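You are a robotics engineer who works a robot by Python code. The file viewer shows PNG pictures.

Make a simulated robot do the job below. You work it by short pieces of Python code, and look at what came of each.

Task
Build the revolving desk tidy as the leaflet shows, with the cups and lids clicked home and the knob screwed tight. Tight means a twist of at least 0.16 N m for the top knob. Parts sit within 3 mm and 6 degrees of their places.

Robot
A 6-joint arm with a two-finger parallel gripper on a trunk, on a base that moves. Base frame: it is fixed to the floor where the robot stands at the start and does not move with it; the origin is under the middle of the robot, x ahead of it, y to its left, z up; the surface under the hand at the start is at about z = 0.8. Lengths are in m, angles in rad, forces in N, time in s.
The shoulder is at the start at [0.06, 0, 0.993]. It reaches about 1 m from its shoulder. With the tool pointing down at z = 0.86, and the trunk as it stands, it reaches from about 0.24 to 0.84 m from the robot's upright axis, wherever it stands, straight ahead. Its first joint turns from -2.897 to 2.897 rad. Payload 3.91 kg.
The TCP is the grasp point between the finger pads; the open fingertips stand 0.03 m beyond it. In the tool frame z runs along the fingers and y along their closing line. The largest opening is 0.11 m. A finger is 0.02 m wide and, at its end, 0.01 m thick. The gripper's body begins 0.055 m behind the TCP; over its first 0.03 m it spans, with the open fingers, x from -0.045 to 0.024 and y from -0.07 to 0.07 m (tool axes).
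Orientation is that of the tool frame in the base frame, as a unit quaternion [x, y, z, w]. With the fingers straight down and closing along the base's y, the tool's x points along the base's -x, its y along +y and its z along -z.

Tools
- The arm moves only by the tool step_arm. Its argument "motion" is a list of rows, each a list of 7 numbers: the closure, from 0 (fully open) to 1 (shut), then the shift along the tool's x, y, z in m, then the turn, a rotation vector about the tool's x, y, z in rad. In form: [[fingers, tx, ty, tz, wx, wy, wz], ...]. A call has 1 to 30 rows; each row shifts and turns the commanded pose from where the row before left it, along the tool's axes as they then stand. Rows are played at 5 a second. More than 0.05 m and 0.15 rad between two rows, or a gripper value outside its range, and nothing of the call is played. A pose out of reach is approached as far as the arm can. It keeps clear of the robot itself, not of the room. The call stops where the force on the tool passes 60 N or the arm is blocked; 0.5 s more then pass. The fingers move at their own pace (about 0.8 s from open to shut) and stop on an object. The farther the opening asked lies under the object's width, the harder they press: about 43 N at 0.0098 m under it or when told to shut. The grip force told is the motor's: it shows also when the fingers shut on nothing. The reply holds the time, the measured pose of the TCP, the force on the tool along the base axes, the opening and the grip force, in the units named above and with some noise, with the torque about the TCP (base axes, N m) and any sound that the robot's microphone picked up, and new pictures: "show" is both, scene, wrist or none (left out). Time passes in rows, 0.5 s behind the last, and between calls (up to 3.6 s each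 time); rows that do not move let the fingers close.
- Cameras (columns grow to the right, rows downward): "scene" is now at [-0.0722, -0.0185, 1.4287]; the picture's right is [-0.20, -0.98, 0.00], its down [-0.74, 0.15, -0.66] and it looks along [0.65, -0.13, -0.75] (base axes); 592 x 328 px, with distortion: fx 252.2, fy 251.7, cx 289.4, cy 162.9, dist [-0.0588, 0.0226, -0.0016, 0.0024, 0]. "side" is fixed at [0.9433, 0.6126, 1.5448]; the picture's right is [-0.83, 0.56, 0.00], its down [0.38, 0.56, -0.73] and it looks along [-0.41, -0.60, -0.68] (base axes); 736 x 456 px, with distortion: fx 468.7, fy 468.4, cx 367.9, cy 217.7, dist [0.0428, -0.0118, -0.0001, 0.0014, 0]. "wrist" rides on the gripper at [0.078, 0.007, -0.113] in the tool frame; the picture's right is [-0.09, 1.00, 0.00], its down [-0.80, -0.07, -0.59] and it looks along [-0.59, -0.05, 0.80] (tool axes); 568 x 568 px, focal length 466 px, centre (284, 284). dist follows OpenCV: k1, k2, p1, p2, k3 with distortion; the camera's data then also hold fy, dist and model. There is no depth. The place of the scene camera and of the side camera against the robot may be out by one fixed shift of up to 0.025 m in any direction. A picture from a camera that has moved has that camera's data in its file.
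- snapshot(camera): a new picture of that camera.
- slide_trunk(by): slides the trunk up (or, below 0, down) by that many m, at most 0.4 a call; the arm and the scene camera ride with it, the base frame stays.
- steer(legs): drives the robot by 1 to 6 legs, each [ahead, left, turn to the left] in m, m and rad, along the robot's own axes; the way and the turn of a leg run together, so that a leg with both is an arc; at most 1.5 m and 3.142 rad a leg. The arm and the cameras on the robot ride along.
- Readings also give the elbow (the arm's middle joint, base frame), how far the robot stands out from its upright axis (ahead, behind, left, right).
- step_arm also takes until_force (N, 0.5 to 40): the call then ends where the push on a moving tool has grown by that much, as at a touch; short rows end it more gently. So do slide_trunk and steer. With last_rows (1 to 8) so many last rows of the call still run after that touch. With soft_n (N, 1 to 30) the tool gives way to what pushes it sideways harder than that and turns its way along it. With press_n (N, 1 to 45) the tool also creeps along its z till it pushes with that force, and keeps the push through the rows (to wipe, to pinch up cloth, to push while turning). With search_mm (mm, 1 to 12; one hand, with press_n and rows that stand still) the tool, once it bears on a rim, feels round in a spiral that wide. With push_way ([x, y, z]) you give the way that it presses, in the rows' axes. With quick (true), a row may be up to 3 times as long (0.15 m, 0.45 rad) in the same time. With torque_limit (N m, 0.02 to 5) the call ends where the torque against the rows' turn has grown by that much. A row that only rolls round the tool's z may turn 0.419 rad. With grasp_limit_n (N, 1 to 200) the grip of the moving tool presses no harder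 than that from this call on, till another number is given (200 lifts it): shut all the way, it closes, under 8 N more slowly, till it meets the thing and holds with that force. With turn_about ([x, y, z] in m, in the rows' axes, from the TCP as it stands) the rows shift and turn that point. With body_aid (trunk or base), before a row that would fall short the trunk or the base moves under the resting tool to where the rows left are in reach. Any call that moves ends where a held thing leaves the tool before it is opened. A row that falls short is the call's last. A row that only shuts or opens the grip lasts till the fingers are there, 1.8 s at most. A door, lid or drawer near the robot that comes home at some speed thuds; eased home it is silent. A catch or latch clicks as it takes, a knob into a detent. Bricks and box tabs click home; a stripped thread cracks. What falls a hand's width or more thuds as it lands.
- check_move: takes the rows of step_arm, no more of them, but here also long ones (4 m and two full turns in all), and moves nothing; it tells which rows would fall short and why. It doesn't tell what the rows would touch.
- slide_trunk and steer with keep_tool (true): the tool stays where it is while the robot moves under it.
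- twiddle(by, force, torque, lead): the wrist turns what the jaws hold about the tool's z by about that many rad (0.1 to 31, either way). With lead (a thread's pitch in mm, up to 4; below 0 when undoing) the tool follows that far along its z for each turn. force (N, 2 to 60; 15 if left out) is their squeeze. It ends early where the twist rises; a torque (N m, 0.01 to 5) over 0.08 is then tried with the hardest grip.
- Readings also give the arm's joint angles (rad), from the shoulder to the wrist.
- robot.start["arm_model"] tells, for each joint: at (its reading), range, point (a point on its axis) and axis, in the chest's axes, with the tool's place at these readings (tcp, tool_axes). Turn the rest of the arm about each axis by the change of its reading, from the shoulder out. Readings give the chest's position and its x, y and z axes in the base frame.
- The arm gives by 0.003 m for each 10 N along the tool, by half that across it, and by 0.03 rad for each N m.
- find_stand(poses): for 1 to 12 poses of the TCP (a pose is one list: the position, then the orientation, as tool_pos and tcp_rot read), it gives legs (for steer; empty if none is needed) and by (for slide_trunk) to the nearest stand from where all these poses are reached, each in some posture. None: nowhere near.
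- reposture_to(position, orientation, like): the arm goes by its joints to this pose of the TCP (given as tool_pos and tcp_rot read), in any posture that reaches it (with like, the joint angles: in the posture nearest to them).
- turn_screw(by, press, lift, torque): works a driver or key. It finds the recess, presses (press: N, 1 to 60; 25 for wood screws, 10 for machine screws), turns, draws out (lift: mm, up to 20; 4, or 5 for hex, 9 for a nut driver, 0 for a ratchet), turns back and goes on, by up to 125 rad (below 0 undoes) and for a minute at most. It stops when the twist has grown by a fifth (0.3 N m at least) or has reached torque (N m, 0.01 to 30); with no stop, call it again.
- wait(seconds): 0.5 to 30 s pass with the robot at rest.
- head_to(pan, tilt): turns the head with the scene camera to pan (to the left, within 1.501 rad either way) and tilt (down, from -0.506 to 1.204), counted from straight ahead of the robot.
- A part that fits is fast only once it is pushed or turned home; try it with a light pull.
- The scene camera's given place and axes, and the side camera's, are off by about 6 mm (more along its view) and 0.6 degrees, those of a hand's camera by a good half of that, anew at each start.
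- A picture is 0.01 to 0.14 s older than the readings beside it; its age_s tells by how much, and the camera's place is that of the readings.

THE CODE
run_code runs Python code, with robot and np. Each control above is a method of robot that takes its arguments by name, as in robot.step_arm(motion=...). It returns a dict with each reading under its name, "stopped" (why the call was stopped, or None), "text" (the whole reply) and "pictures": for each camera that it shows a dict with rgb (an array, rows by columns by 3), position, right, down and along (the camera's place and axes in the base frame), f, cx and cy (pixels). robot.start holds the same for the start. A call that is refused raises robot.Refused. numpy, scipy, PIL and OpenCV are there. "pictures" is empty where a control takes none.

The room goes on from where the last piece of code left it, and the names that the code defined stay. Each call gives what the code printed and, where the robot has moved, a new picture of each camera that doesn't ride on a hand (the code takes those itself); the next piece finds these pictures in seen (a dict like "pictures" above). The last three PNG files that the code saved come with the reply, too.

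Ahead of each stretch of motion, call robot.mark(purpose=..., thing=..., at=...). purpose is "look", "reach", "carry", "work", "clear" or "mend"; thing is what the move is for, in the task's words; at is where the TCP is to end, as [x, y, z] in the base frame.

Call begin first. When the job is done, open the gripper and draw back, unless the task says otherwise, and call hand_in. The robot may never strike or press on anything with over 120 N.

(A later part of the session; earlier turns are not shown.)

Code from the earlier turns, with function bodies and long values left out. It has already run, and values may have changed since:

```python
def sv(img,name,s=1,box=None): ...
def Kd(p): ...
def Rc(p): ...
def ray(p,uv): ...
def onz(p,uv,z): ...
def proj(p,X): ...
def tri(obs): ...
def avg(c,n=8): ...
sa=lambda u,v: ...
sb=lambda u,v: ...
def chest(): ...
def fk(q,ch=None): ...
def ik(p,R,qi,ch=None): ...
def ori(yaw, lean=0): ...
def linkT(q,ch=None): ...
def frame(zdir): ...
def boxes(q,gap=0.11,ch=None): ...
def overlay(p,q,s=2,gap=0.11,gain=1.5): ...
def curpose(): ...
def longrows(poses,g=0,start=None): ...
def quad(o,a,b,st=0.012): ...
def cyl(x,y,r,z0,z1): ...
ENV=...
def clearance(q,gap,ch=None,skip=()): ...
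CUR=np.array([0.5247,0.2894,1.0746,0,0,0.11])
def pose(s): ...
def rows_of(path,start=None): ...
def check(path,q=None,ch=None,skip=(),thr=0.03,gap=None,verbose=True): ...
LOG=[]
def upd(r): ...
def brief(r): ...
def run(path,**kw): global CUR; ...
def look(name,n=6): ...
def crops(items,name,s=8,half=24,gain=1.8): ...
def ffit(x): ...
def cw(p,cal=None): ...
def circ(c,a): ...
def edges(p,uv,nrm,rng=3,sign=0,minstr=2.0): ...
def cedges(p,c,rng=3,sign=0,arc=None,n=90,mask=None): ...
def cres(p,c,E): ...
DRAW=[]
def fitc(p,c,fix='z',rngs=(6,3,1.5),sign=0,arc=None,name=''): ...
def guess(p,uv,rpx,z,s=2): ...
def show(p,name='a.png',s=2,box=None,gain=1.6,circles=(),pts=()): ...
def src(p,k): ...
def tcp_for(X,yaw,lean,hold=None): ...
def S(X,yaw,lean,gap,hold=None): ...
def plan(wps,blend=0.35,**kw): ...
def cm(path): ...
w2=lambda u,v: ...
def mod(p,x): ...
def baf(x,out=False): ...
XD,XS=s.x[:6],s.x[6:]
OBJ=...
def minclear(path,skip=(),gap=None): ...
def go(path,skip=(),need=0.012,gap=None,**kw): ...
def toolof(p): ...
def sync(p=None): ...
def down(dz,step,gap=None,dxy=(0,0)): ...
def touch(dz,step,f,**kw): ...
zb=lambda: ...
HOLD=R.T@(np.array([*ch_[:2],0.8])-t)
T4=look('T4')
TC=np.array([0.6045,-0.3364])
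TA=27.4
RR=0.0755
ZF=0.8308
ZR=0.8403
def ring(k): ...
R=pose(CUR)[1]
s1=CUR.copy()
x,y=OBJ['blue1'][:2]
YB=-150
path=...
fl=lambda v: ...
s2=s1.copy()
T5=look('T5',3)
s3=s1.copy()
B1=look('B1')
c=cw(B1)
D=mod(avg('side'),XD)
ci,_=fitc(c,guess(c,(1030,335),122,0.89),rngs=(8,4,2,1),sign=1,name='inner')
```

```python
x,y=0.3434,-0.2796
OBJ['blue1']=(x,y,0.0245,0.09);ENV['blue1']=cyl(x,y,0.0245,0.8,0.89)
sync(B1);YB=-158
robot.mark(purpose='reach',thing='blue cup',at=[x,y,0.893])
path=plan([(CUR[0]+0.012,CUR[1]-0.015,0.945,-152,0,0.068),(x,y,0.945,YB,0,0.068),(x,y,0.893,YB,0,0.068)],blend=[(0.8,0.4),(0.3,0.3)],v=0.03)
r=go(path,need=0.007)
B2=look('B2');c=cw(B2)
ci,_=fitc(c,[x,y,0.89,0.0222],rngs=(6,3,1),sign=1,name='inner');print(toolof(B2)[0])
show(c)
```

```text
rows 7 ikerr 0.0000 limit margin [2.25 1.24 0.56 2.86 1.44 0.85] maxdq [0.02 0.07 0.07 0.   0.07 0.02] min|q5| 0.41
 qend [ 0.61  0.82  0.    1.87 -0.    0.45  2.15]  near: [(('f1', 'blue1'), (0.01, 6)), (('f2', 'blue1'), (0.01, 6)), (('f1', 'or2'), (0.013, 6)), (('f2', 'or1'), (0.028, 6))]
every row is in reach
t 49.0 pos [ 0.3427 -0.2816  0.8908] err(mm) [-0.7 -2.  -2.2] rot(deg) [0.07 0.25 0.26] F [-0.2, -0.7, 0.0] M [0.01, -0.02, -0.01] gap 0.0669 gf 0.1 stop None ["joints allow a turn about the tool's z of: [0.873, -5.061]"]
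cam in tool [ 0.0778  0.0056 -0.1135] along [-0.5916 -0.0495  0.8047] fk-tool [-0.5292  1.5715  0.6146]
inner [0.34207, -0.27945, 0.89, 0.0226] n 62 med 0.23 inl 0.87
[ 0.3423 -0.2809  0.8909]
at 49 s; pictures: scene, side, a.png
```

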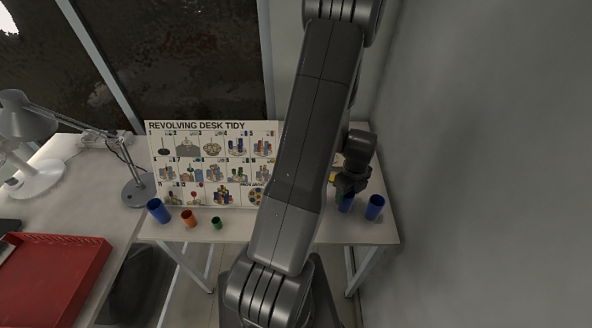

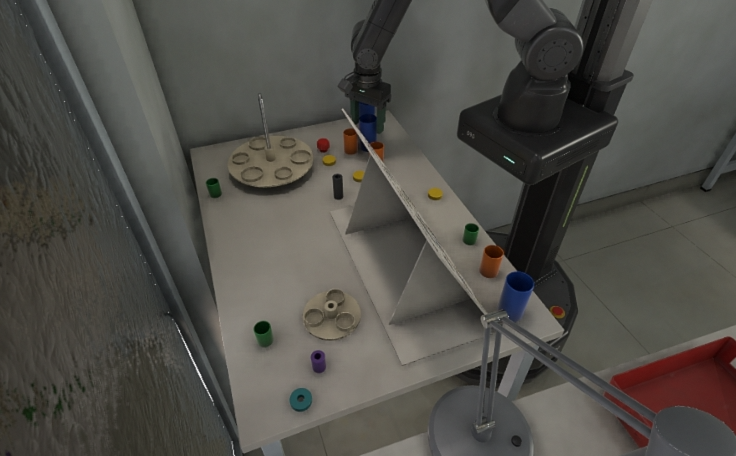

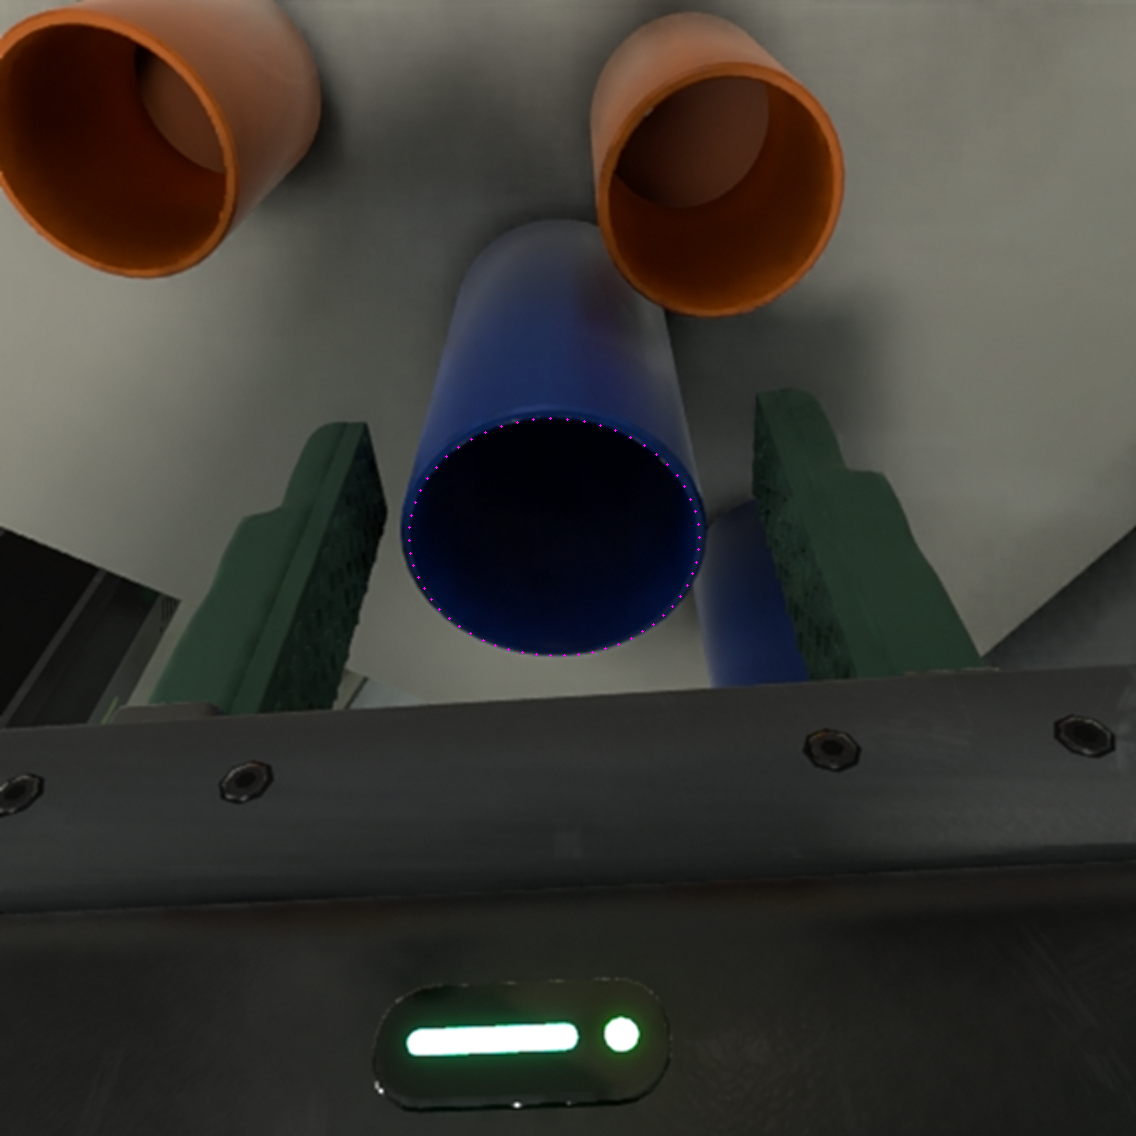

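```python
HELD=None
_clearance=clearance
def clearance(q,gap,ch=None,skip=()):
    res=_clearance(q,gap,ch,skip)
    if HELD is not None:
        t,R,_=fk(q,ch);b=t+R@HOLD
        for k,Pn in ENV.items():
            if k in skip: continue
            dr=np.maximum(0,np.hypot(*(Pn[:,:2]-b[:2]).T)-HELD[0]);dz=np.maximum(0,np.maximum(b[2]-Pn[:,2],Pn[:,2]-b[2]-HELD[1]))
            res[('held',k)]=np.hypot(dr,dz).min()
    return res
def grip(xy,g,force,z=None):
    e=CUR.copy();e[:2]=xy
    if z is not None: e[2]=z
    e2=e.copy();e2[5]=g
    pre=plan([e],v=0.02) if np.linalg.norm(e[:3]-CUR[:3])>0.004 else [e]
    return run(np.r_[pre,[e2],[e2]],grasp_limit_n=force)
sync(B2);g=0.036
r=grip((0.3425,-0.2795),g,30)
B3=look('B3');c=cw(B3);t,R=toolof(B3)
ci,_=fitc(c,[*t[:2],0.89,0.0222],rngs=(6,3,1),sign=1,name='inner')
cb,_=fitc(c,[*ci[:2],0.80,0.024],rngs=(4,2,1),fix='zr',arc=[(70,175)],name='bottom')
HOLD=R.T@(np.array([*cb[:2],0.8])-t);print(HOLD,R.T@(ci[:3]-t));show(c,'b.png',gain=2.2)
HELD=(0.024,0.09);del ENV['blue1']
sync(B3);h0=cb[:3];rg=ring(0);Y2=-153
path=plan([S((h0[0],h0[1],0.91),YB,0,g),S((0.61,-0.225,0.905),Y2,0,g),S((*rg,0.895),Y2,0,g),S((*rg,ZR+0.01),Y2,0,g)],blend=[(0.3,0.15),(0.2,0.5),(0.4,0.5)],v=0.04)
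robot.mark(purpose='carry',thing='blue cup',at=fl(tcp_for((*rg,ZF),Y2,0)))
r=go(path,gap=0.048,need=0.005)
B4=look('B4');c=cw(B4);t,R=toolof(B4);hb=t+R@HOLD;print(hb)
cb,_=fitc(c,[*hb,0.024],rngs=(4,2,1),fix='zr',arc=[(5,175)],name='bottom')
cr,_=fitc(c,[*rg,ZR,0.0268],rngs=(3,2,1),fix='zr',sign=-1,arc=[(5,175)],name='ring')
show(c,s=4,box=(150,20,420,340),gain=2.2)
```

```text
t 50.4 pos [ 0.344  -0.2799  0.8906] err(mm) [ 1.5 -0.4 -0.3] rot(deg) [ 0.04 -0.23  0.26] F [0.8, -0.5, 1.8] M [-0.01, 0.02, -0.03] gap 0.047 gf 28.6 stop None ['mean force: [-0.17, -0.06, 0.62]', "joints allow a turn about the tool's z of: [0.873, -5.061]"]
cam in tool [ 0.0774  0.0064 -0.1163] along [-0.5929 -0.051   0.8036] fk-tool [-1.6616  0.8209  1.5159]
inner [0.34192, -0.28002, 0.89, 0.02257] n 60 med 0.18 inl 0.93
bottom [0.34282, -0.28009, 0.8, 0.024] n 25 med 0.07 inl 1.00
[-0.001   0.0002  0.0918] [-0.0014 -0.0001  0.0018]
rows 15 ikerr 0.0000 limit margin [2.25 0.92 0.78 2.86 0.81 0.62] maxdq [0.06 0.09 0.14 0.   0.1  0.05] min|q5| 0.48
 qend [ 0.36  1.14  0.    0.85 -0.    1.15  2.31]  near: [(('held', 'or2'), (0.008, 1)), (('held', 'base'), (0.011, 14)), (('f1', 'or2'), (0.019, 0)), (('plug', 'rod'), (0.025, 13))]
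every row is in reach
t 53.9 pos [ 0.6705 -0.301   0.9421] err(mm) [-1.8  0.1 -0. ] rot(deg) [ 0.08  0.14 -0.04] F [0.0, 0.8, 0.3] M [0.01, 0.0, -0.03] gap 0.047 gf 28.4 stop None ["joints allow a turn about the tool's z of: [0.698, -5.236]"]
cam in tool [ 0.0799  0.0079 -0.1162] along [-0.5921 -0.0517  0.8043] fk-tool [0.1207 0.511  1.3295]
[ 0.6701 -0.3012  0.8514]
bottom [0.67036, -0.30112, 0.85142, 0.024] n 38 med 0.17 inl 1.00
ring [0.67288, -0.30044, 0.8403, 0.0268] n 30 med 0.21 inl 0.93
at 54 s; pictures: scene, side, b.png, a.png
```

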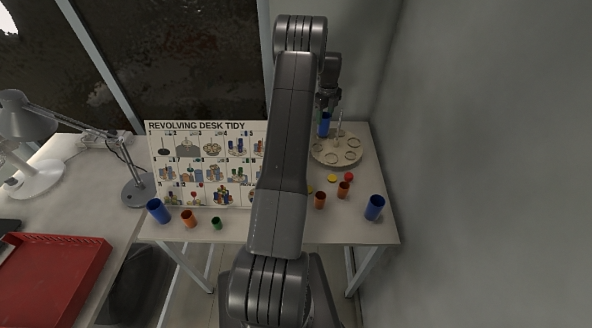

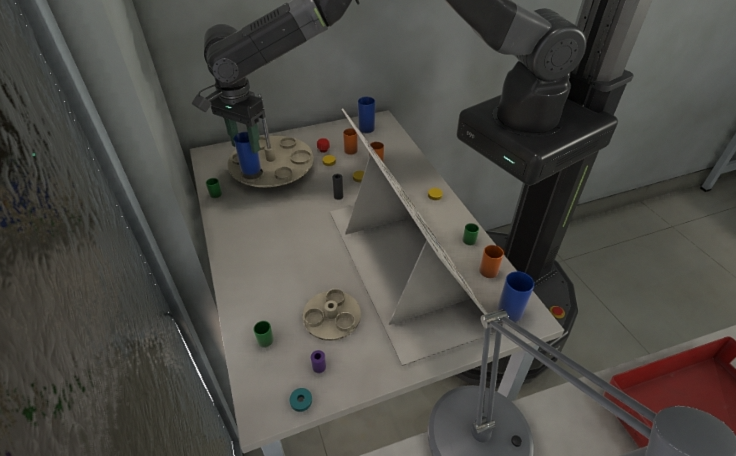

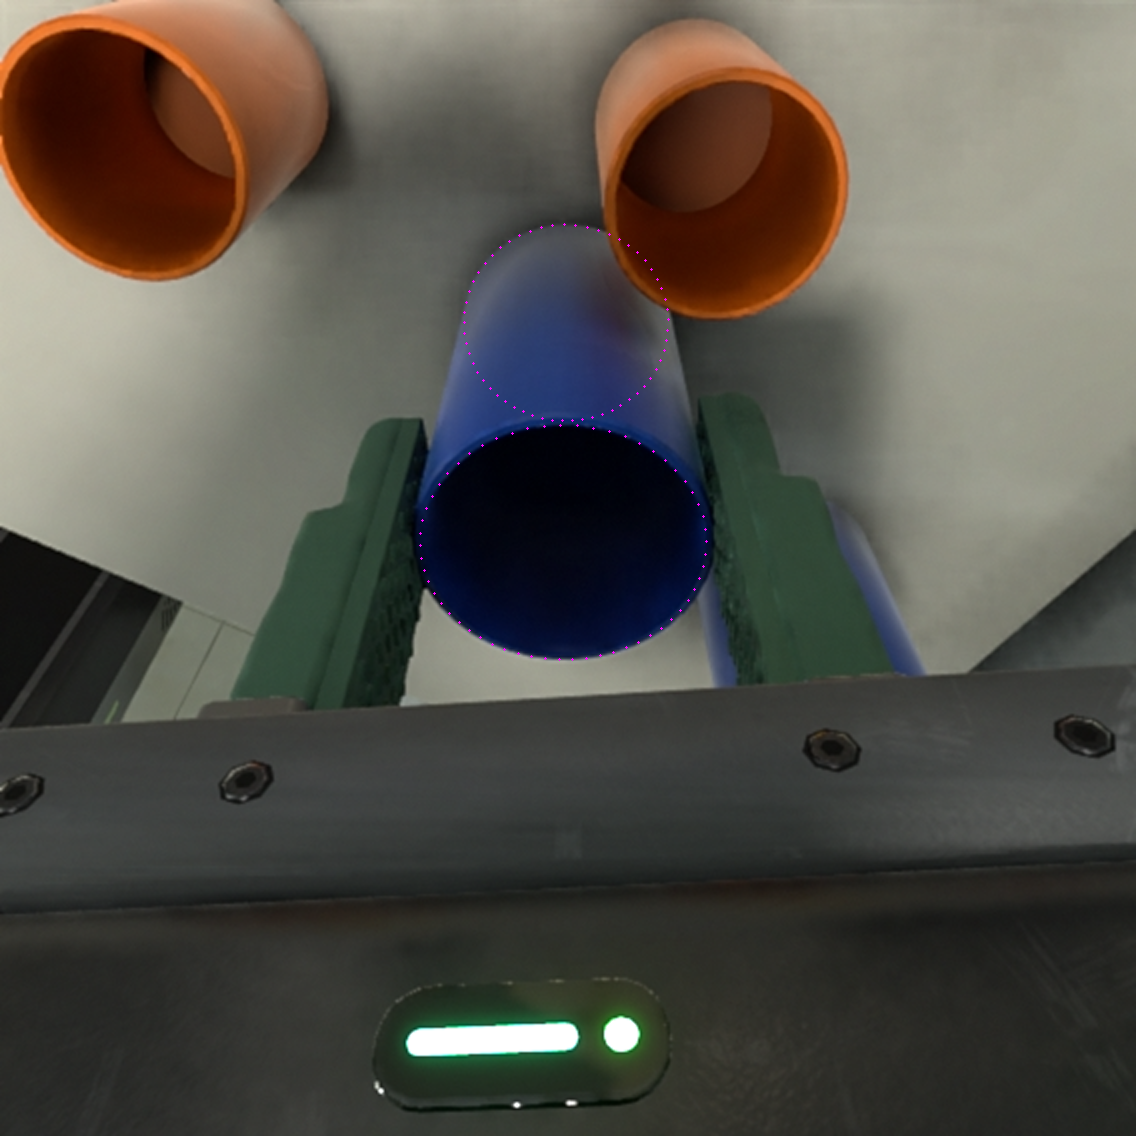

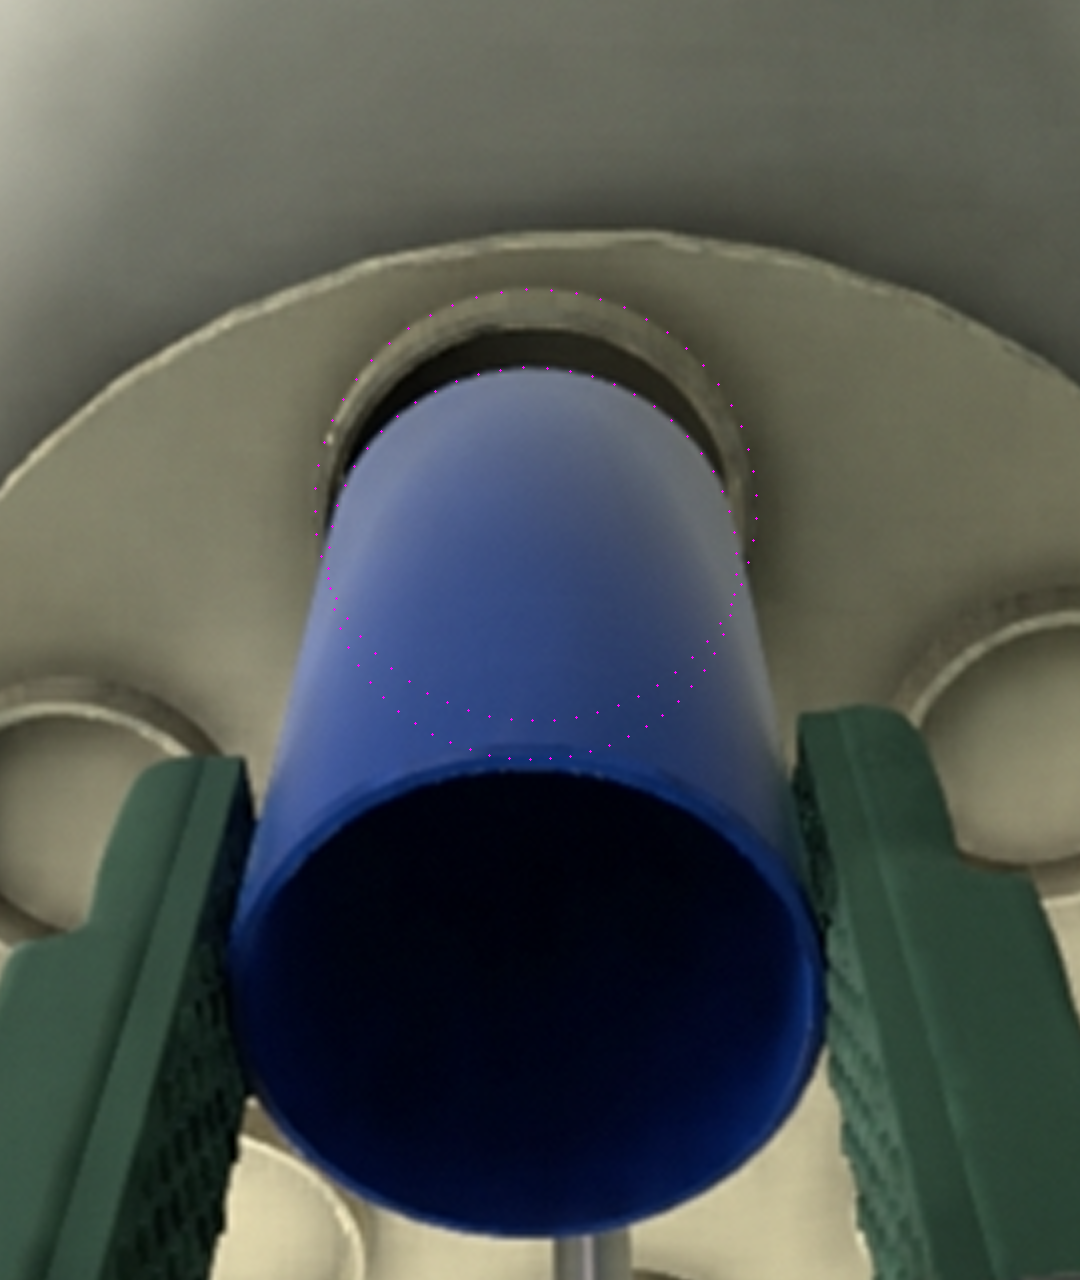

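```python
cr,_=fitc(c,[*rg,ZR,0.0253],rngs=(4,2,1),fix='zr',sign=1,arc=[(15,165)],name='ring');DRAW.clear()
d=cr[:2]-cb[:2];print(d*1e3);assert np.linalg.norm(d)<0.003
sync(B4)
r=touch(hb[2]-ZF+0.003,0.003,4,dxy=d)
B5=look('B5');c=cw(B5);t,R=toolof(B5);hb=t+R@HOLD;print(hb)
show(c,s=4,box=(150,20,420,340),gain=2.2)
```

```text
ring [0.67017, -0.30079, 0.8403, 0.0253] n 30 med 0.21 inl 0.90
[-0.1909  0.3286]
t 56.1 pos [ 0.6725 -0.3005  0.924 ] err(mm) [1.6 0.  4.4] rot(deg) [-0.05  0.22  0.07] F [1.2, -0.6, 1.7] M [-0.06, 0.02, 0.01] gap 0.047 gf 28.5 stop stopped in row 8: the force on the tool changed by as much as was asked; the commanded pose now lies on the row's line, as far along as the tool got ["joints allow a turn about the tool's z of: [0.698, -5.236]", 'heard: snap', "stopped in row 8: the force on the tool changed by as much as was asked; the commanded pose now lies on the row's line, as far along as the tool got"]
cam in tool [ 0.0769  0.0065 -0.1135] along [-0.5916 -0.0518  0.8046] fk-tool [-0.9799  1.4713  0.4089]
[ 0.6708 -0.3007  0.8323]
at 56 s; pictures: scene, side, a.png
```

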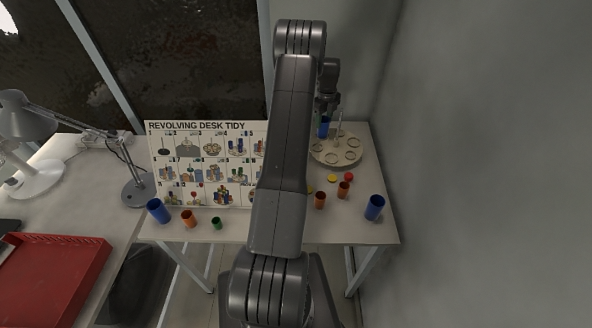

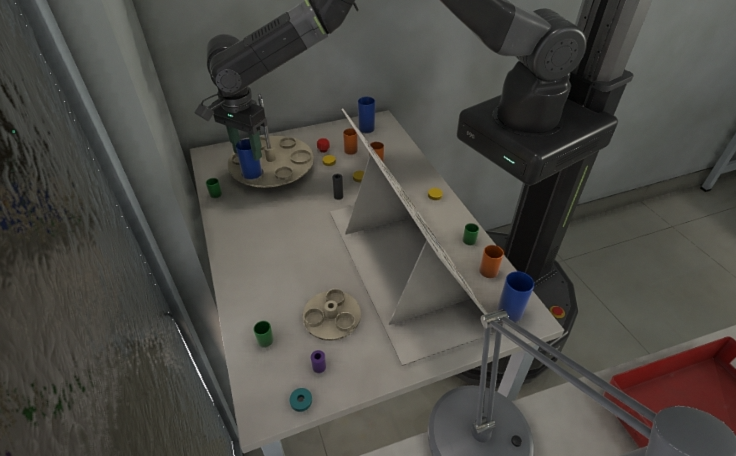

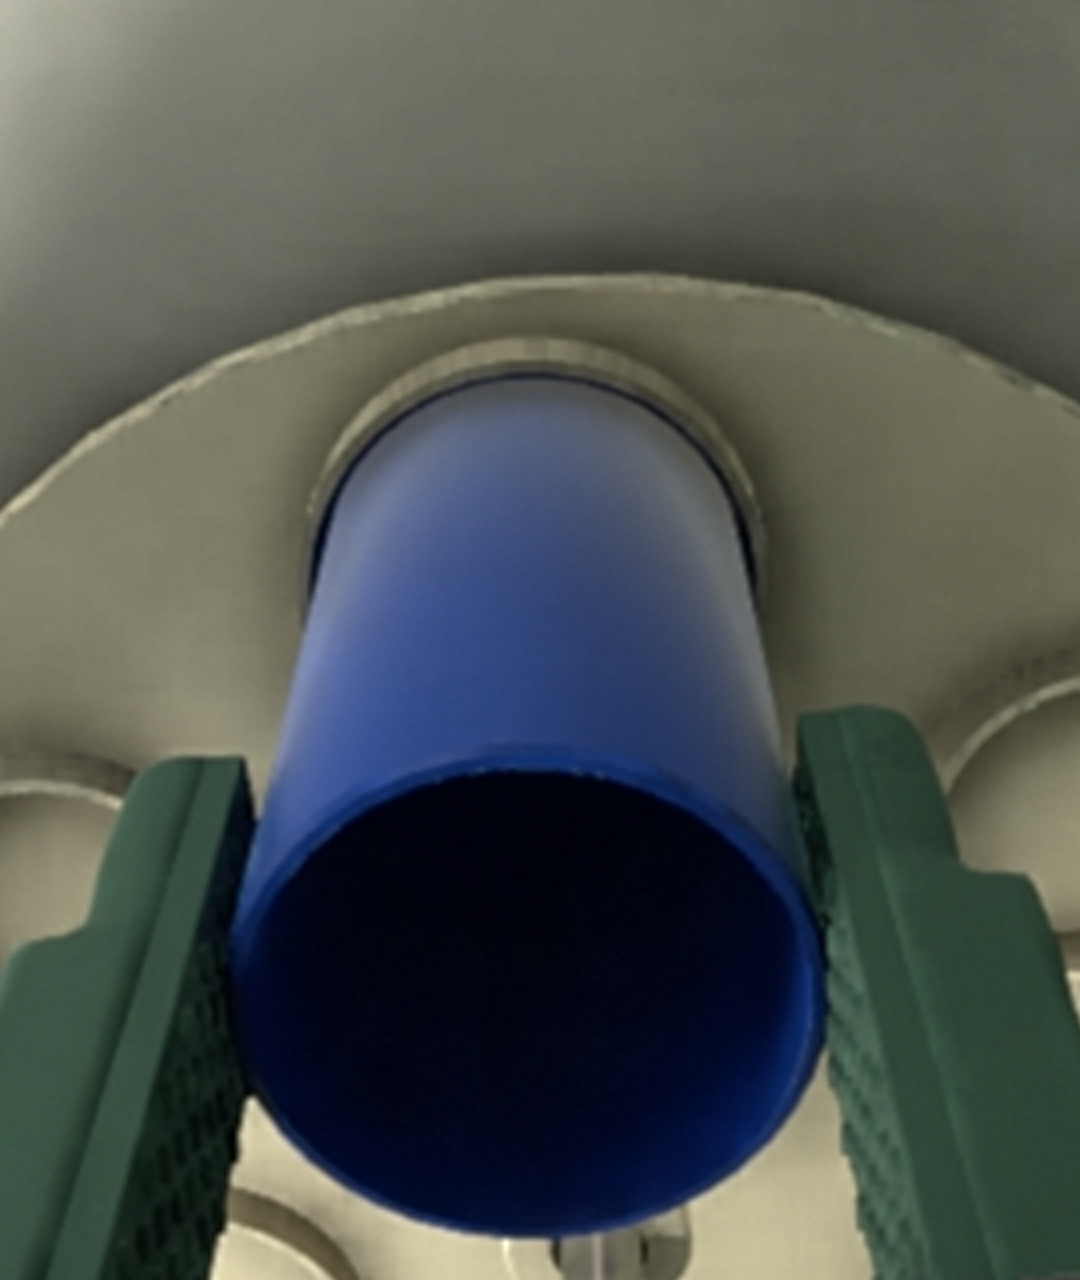

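```python
sync(B5)
robot.mark(purpose='work',thing='blue cup',at=fl(CUR))
z0=CUR[2]
def zs(dzs,g=None):
    p=np.tile(CUR,(len(dzs),1));p[:,2]+=np.array(dzs)
    if g is not None: p[:,5]=g
    return p
r=run(zs([-0.002,-0.004,-0.004,-0.004]))
r=run(zs([0.004,0.007,0.007,0.007,0.007]))
B6=look('B6');c=cw(B6);t,R=toolof(B6);print(t+R@HOLD)
show(c,s=4,box=(150,20,420,340),gain=2.2)
```

```text
t 57.0 pos [ 0.6727 -0.3006  0.9229] err(mm) [ 0.8 -0.5  2.8] rot(deg) [-0.11  0.45 -0.04] F [0.4, 1.0, 8.0] M [-0.09, 0.27, -0.06] gap 0.047 gf 28.1 stop None ['mean force: [0.58, 2.06, 8.14]', "joints allow a turn about the tool's z of: [0.698, -5.236]"]
t 58.1 pos [ 0.671  -0.3002  0.927 ] err(mm) [-0.9 -0.1 -0.1] rot(deg) [ 0.28 -0.17 -0.04] F [1.2, 1.2, -2.6] M [0.08, -0.16, -0.01] gap 0.047 gf 28.3 stop None ['mean force: [0.13, 0.15, -2.56]', "joints allow a turn about the tool's z of: [0.698, -5.236]"]
cam in tool [ 0.0785  0.0079 -0.1124] along [-0.5922 -0.0531  0.804 ] fk-tool [-1.1441 -1.4922  0.1401]
[ 0.6704 -0.3007  0.8349]
at 58 s; pictures: scene, side, a.png
```

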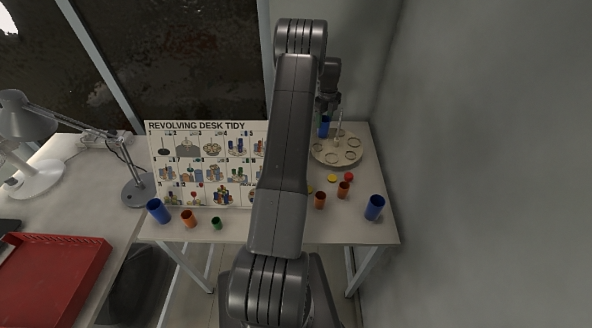

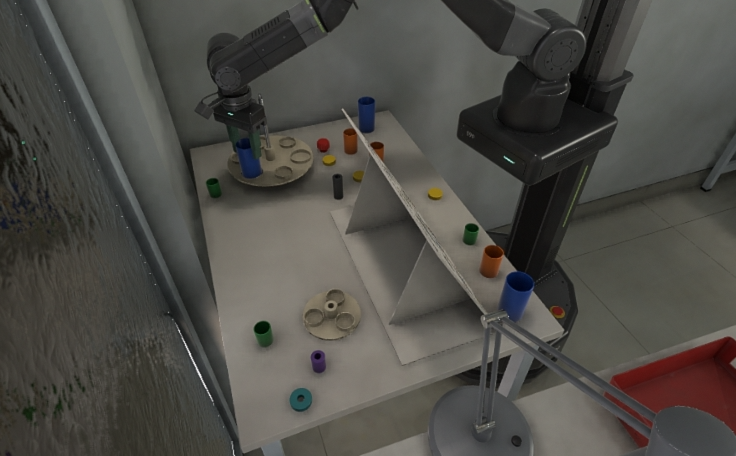

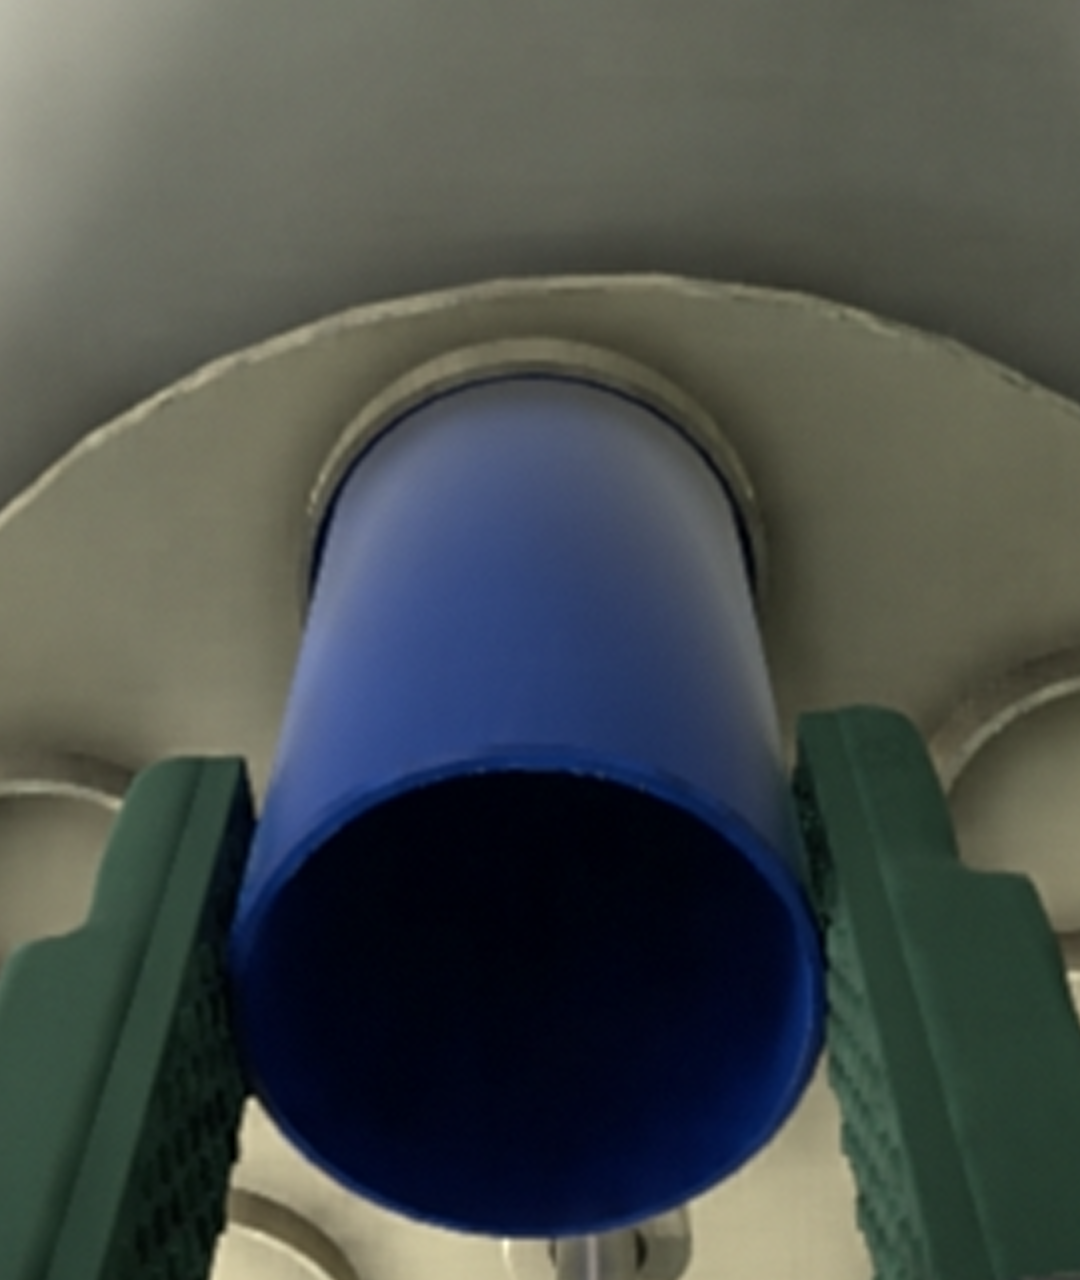

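```python
def release(thing,gap,ztop,dz=0.0):
    global HELD
    s0=CUR.copy();s0[2]+=dz;s1=s0.copy();s1[5]=gap;s2=s1.copy();s2[2]=ztop
    robot.mark(purpose='clear',thing=thing,at=fl(s2));HELD=None
    return run(np.r_[[s0]*(1 if abs(dz)>1e-4 else 0)+[s1],plan([s2],start=s1,v=0.04,ease=(True,False))])
r=release('blue cup',0.064,0.975,dz=z0-CUR[2]-0.0003)
ENV['cB']=cyl(*ring(0),0.0245,0.83,0.922)
D=mod(avg('side',3),XD)
show(D,'b.png',s=4,box=(190,70,450,230),circles=[[*OBJ[k][:2],0.8+OBJ[k][3],OBJ[k][2]] for k in OBJ if k in ENV]+[[*ring(k),ZR,(0.026,0.021)[k%2]] for k in range(6)])
x,y=OBJ['blue2'][:2];YB=-135
path=plan([(CUR[0],CUR[1]+0.005,1.07,-153,0,0.064),(0.45,-0.3,1.07,-143,0,0.066),(x,y,1.0,YB,0,0.066),(x,y,0.925,YB,0,0.066)],blend=[(0.6,0.25),(0.4,0.4),(0.3,0.7)])
robot.mark(purpose='reach',thing='blue cup',at=[x,y,0.892])
r=go(path,need=0.008)
P1=look('B7');c=cw(P1)
ci,_=fitc(c,[x,y,0.89,0.0224],rngs=(8,3,1),sign=1,name='inner');print(toolof(P1)[0])
show(c)
```

```text
t 59.9 pos [ 0.6735 -0.3018  0.9728] err(mm) [ 1.6 -1.7 -2.2] rot(deg) [-0.14  0.08  0.07] F [-0.4, 0.4, 0.7] M [0.01, 0.0, 0.01] gap 0.0642 gf 0.0 stop None ["joints allow a turn about the tool's z of: [0.698, -5.236]"]
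rows 14 ikerr 0.0000 limit margin [2.03 0.99 0.79 2.86 0.69 0.69] maxdq [0.08 0.09 0.16 0.   0.11 0.11] min|q5| 0.58
 qend [ 0.83  0.77  0.    1.79 -0.    0.58  1.52]  near: [(('f1', 'blue2'), (0.009, 13)), (('f2', 'blue2'), (0.009, 13)), (('f1', 'rod'), (0.026, 3))]
every row is in reach
t 63.1 pos [ 0.2911 -0.3598  0.924 ] err(mm) [-3.4 -2.8 -1. ] rot(deg) [0.02 0.26 0.18] F [-0.4, 0.0, -0.1] M [0.02, 0.02, 0.0] gap 0.0672 gf 0.0 stop None ["joints allow a turn about the tool's z of: [1.396, -4.538]"]
cam in tool [ 0.0785  0.0069 -0.1153] along [-0.5911 -0.0507  0.805 ] fk-tool [-0.2297 -1.0142 -0.714 ]
inner [0.29418, -0.35745, 0.89, 0.02255] n 61 med 0.19 inl 0.93
[ 0.2911 -0.3599  0.9243]
at 63 s; pictures: scene, side, b.png, a.png
```

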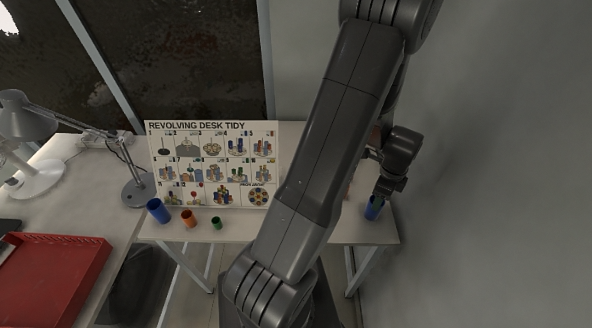

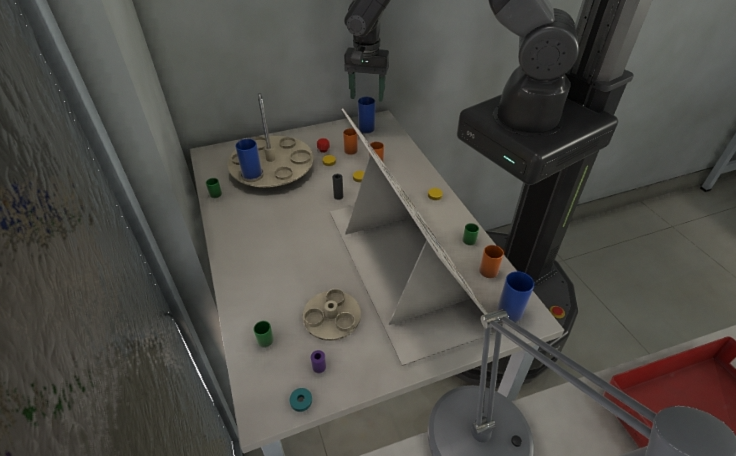

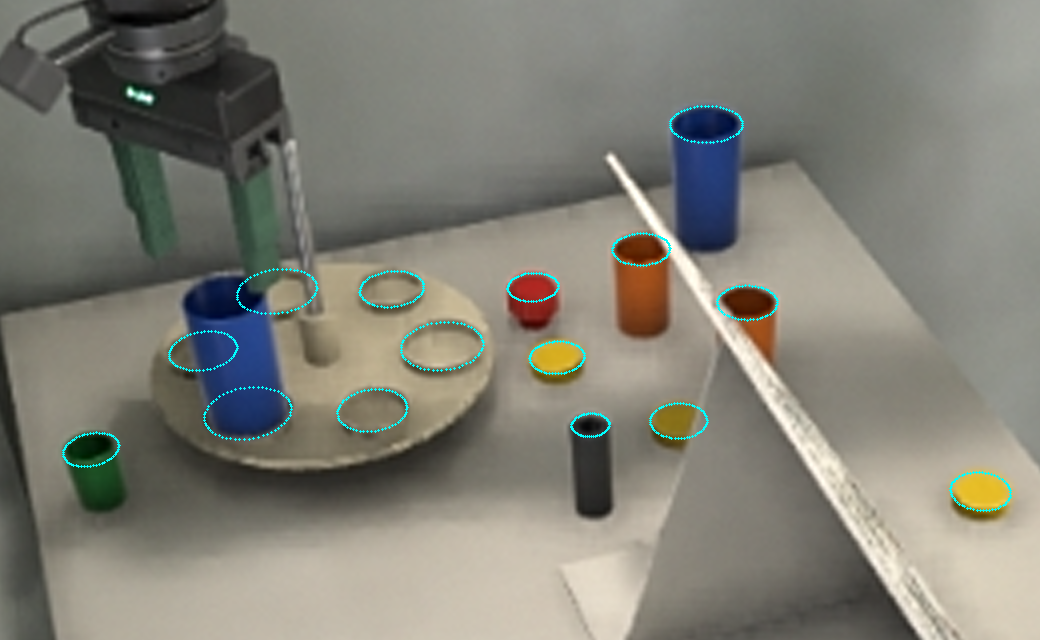

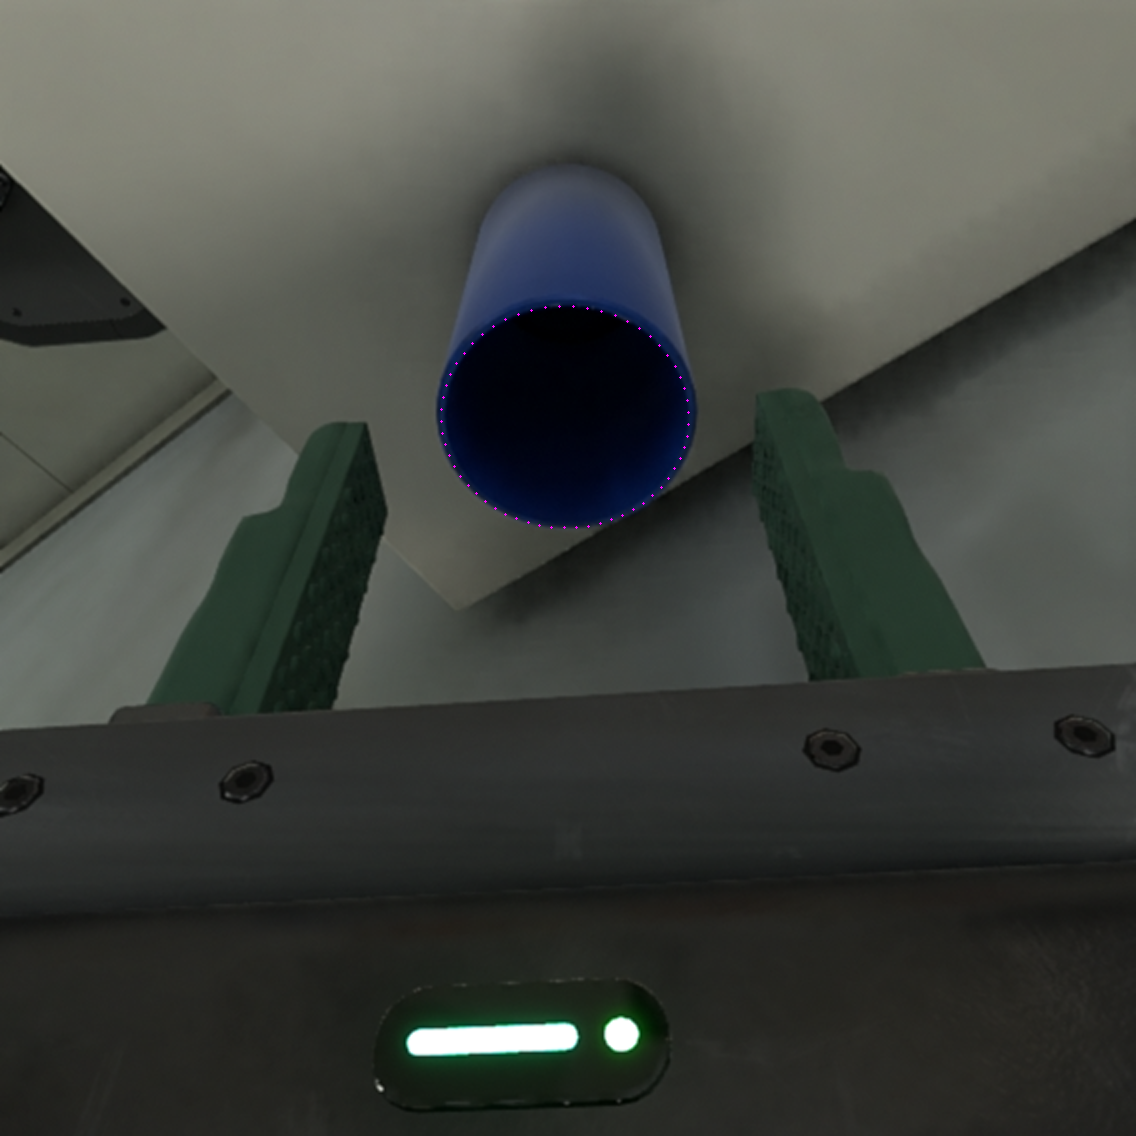

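```python
def pick_cup(name,P1,xy,rad,h,ztcp,force=30):
    global HOLD,HELD,g
    sync(P1);g=2*rad-0.012
    r=grip(xy,g,force,ztcp)
    assert abs(r['finger_gap']-2*rad)<0.003 and not r['stopped']
    P2=look(name+'_held');c=cw(P2);t,R=toolof(P2)
    ci,_=fitc(c,[*t[:2],0.8+h,rad-0.0015],rngs=(6,3,1),sign=1,name='inner')
    cb,_=fitc(c,[*ci[:2],0.80,rad],rngs=(4,2,1),fix='zr',arc=[(10,170)],name='bottom')
    HOLD=R.T@(np.array([*cb[:2],0.8])-t);print('hold',HOLD,R.T@(ci[:3]-t));show(c,'b.png',gain=2,s=1.5)
    assert np.linalg.norm(cb[:2]-ci[:2])<0.003
    HELD=(rad,h);ENV.pop(name);sync(P2);return cb[:3]
def aim_cup(name,rg,zr,rad,rin,rngs=(5,2,1)):
    P=look(name+'_aim');c=cw(P);t,R=toolof(P);hb=t+R@HOLD;print('hb',hb,'ring',rg)
    cb,_=fitc(c,[*hb,rad],rngs=(3,2,1),fix='zr',arc=[(5,175)],name='bottom')
    cr,_=fitc(c,[*rg,zr,rin],rngs=rngs,fix='zr',sign=1,arc=[(15,165)],name='ring')
    show(c,s=3,box=(100,0,470,360),gain=2.2);sync(P)
    d=cr[:2]-cb[:2];print('d',d*1e3,'cb-hb',(cb[:2]-hb[:2])*1e3,'cr-rg',(cr[:2]-rg)*1e3)
    return hb,d,cr
h0=pick_cup('blue2',P1,ci[:2],0.024,0.09,0.892)
rg=ring(4);Y2=-135
path=plan([S((h0[0],h0[1],0.89),YB,0,g),S((0.5,-0.405,0.885),Y2,0,g),S((*rg,0.885),Y2,0,g),S((*rg,ZR+0.01),Y2,0,g)],blend=[(0.6,0.3),(0.3,0.5),(0.4,0.6)],v=0.04)
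robot.mark(purpose='carry',thing='blue cup',at=fl(tcp_for((*rg,ZF),Y2,0)))
r=go(path,gap=0.048,need=0.008)
hb,d,cr=aim_cup('blue2',rg,ZR,0.024,0.0253)
```

```text
t 65.5 pos [ 0.2962 -0.354   0.8925] err(mm) [2.  3.4 0.5] rot(deg) [ 0.15 -0.06  0.18] F [0.4, -0.5, -0.5] M [0.03, 0.02, -0.01] gap 0.047 gf 27.6 stop None ['mean force: [-0.15, -0.33, -0.2]', "joints allow a turn about the tool's z of: [1.396, -4.538]"]
cam in tool [ 0.0776  0.0063 -0.1143] along [-0.5922 -0.0534  0.804 ] fk-tool [-1.0977 -1.3153 -0.7976]
inner [0.29359, -0.35604, 0.89, 0.02373] n 59 med 0.15 inl 0.92
bottom [0.29274, -0.35673, 0.8, 0.024] n 39 med 0.10 inl 1.00
hold [-0.0041  0.      0.0925] [-0.0027 -0.0001  0.0025]
rows 12 ikerr 0.0000 limit margin [2.04 0.93 0.82 2.86 0.84 1.19] maxdq [0.04 0.08 0.14 0.   0.11 0.04] min|q5| 0.54
 qend [ 0.54  1.13  0.    0.86 -0.    1.15  1.81]  near: [(('held', 'base'), (0.011, 11)), (('body', 'rod'), (0.021, 11))]
every row is in reach
t 68.9 pos [ 0.6063 -0.4081  0.9434] err(mm) [2.3 0.8 0.6] rot(deg) [ 0.15 -0.06  0.18] F [-0.3, -0.1, -0.6] M [-0.01, 0.01, -0.01] gap 0.047 gf 27.9 stop None ["joints allow a turn about the tool's z of: [1.047, -4.712]"]
cam in tool [ 0.0788  0.0078 -0.1153] along [-0.591  -0.0517  0.805 ] fk-tool [-0.0396 -0.2206  2.9879]
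hb [ 0.6039 -0.4107  0.8521] ring [ 0.6011 -0.4118]
bottom [0.60406, -0.41054, 0.85211, 0.024] n 40 med 0.10 inl 1.00
ring [0.60212, -0.41283, 0.8403, 0.0253] n 27 med 0.15 inl 0.81
d [-1.9481 -2.2866] cb-hb [0.174  0.1336] cr-rg [ 1.0414 -1.0069]
at 69 s; pictures: scene, side, b.png, a.png
```

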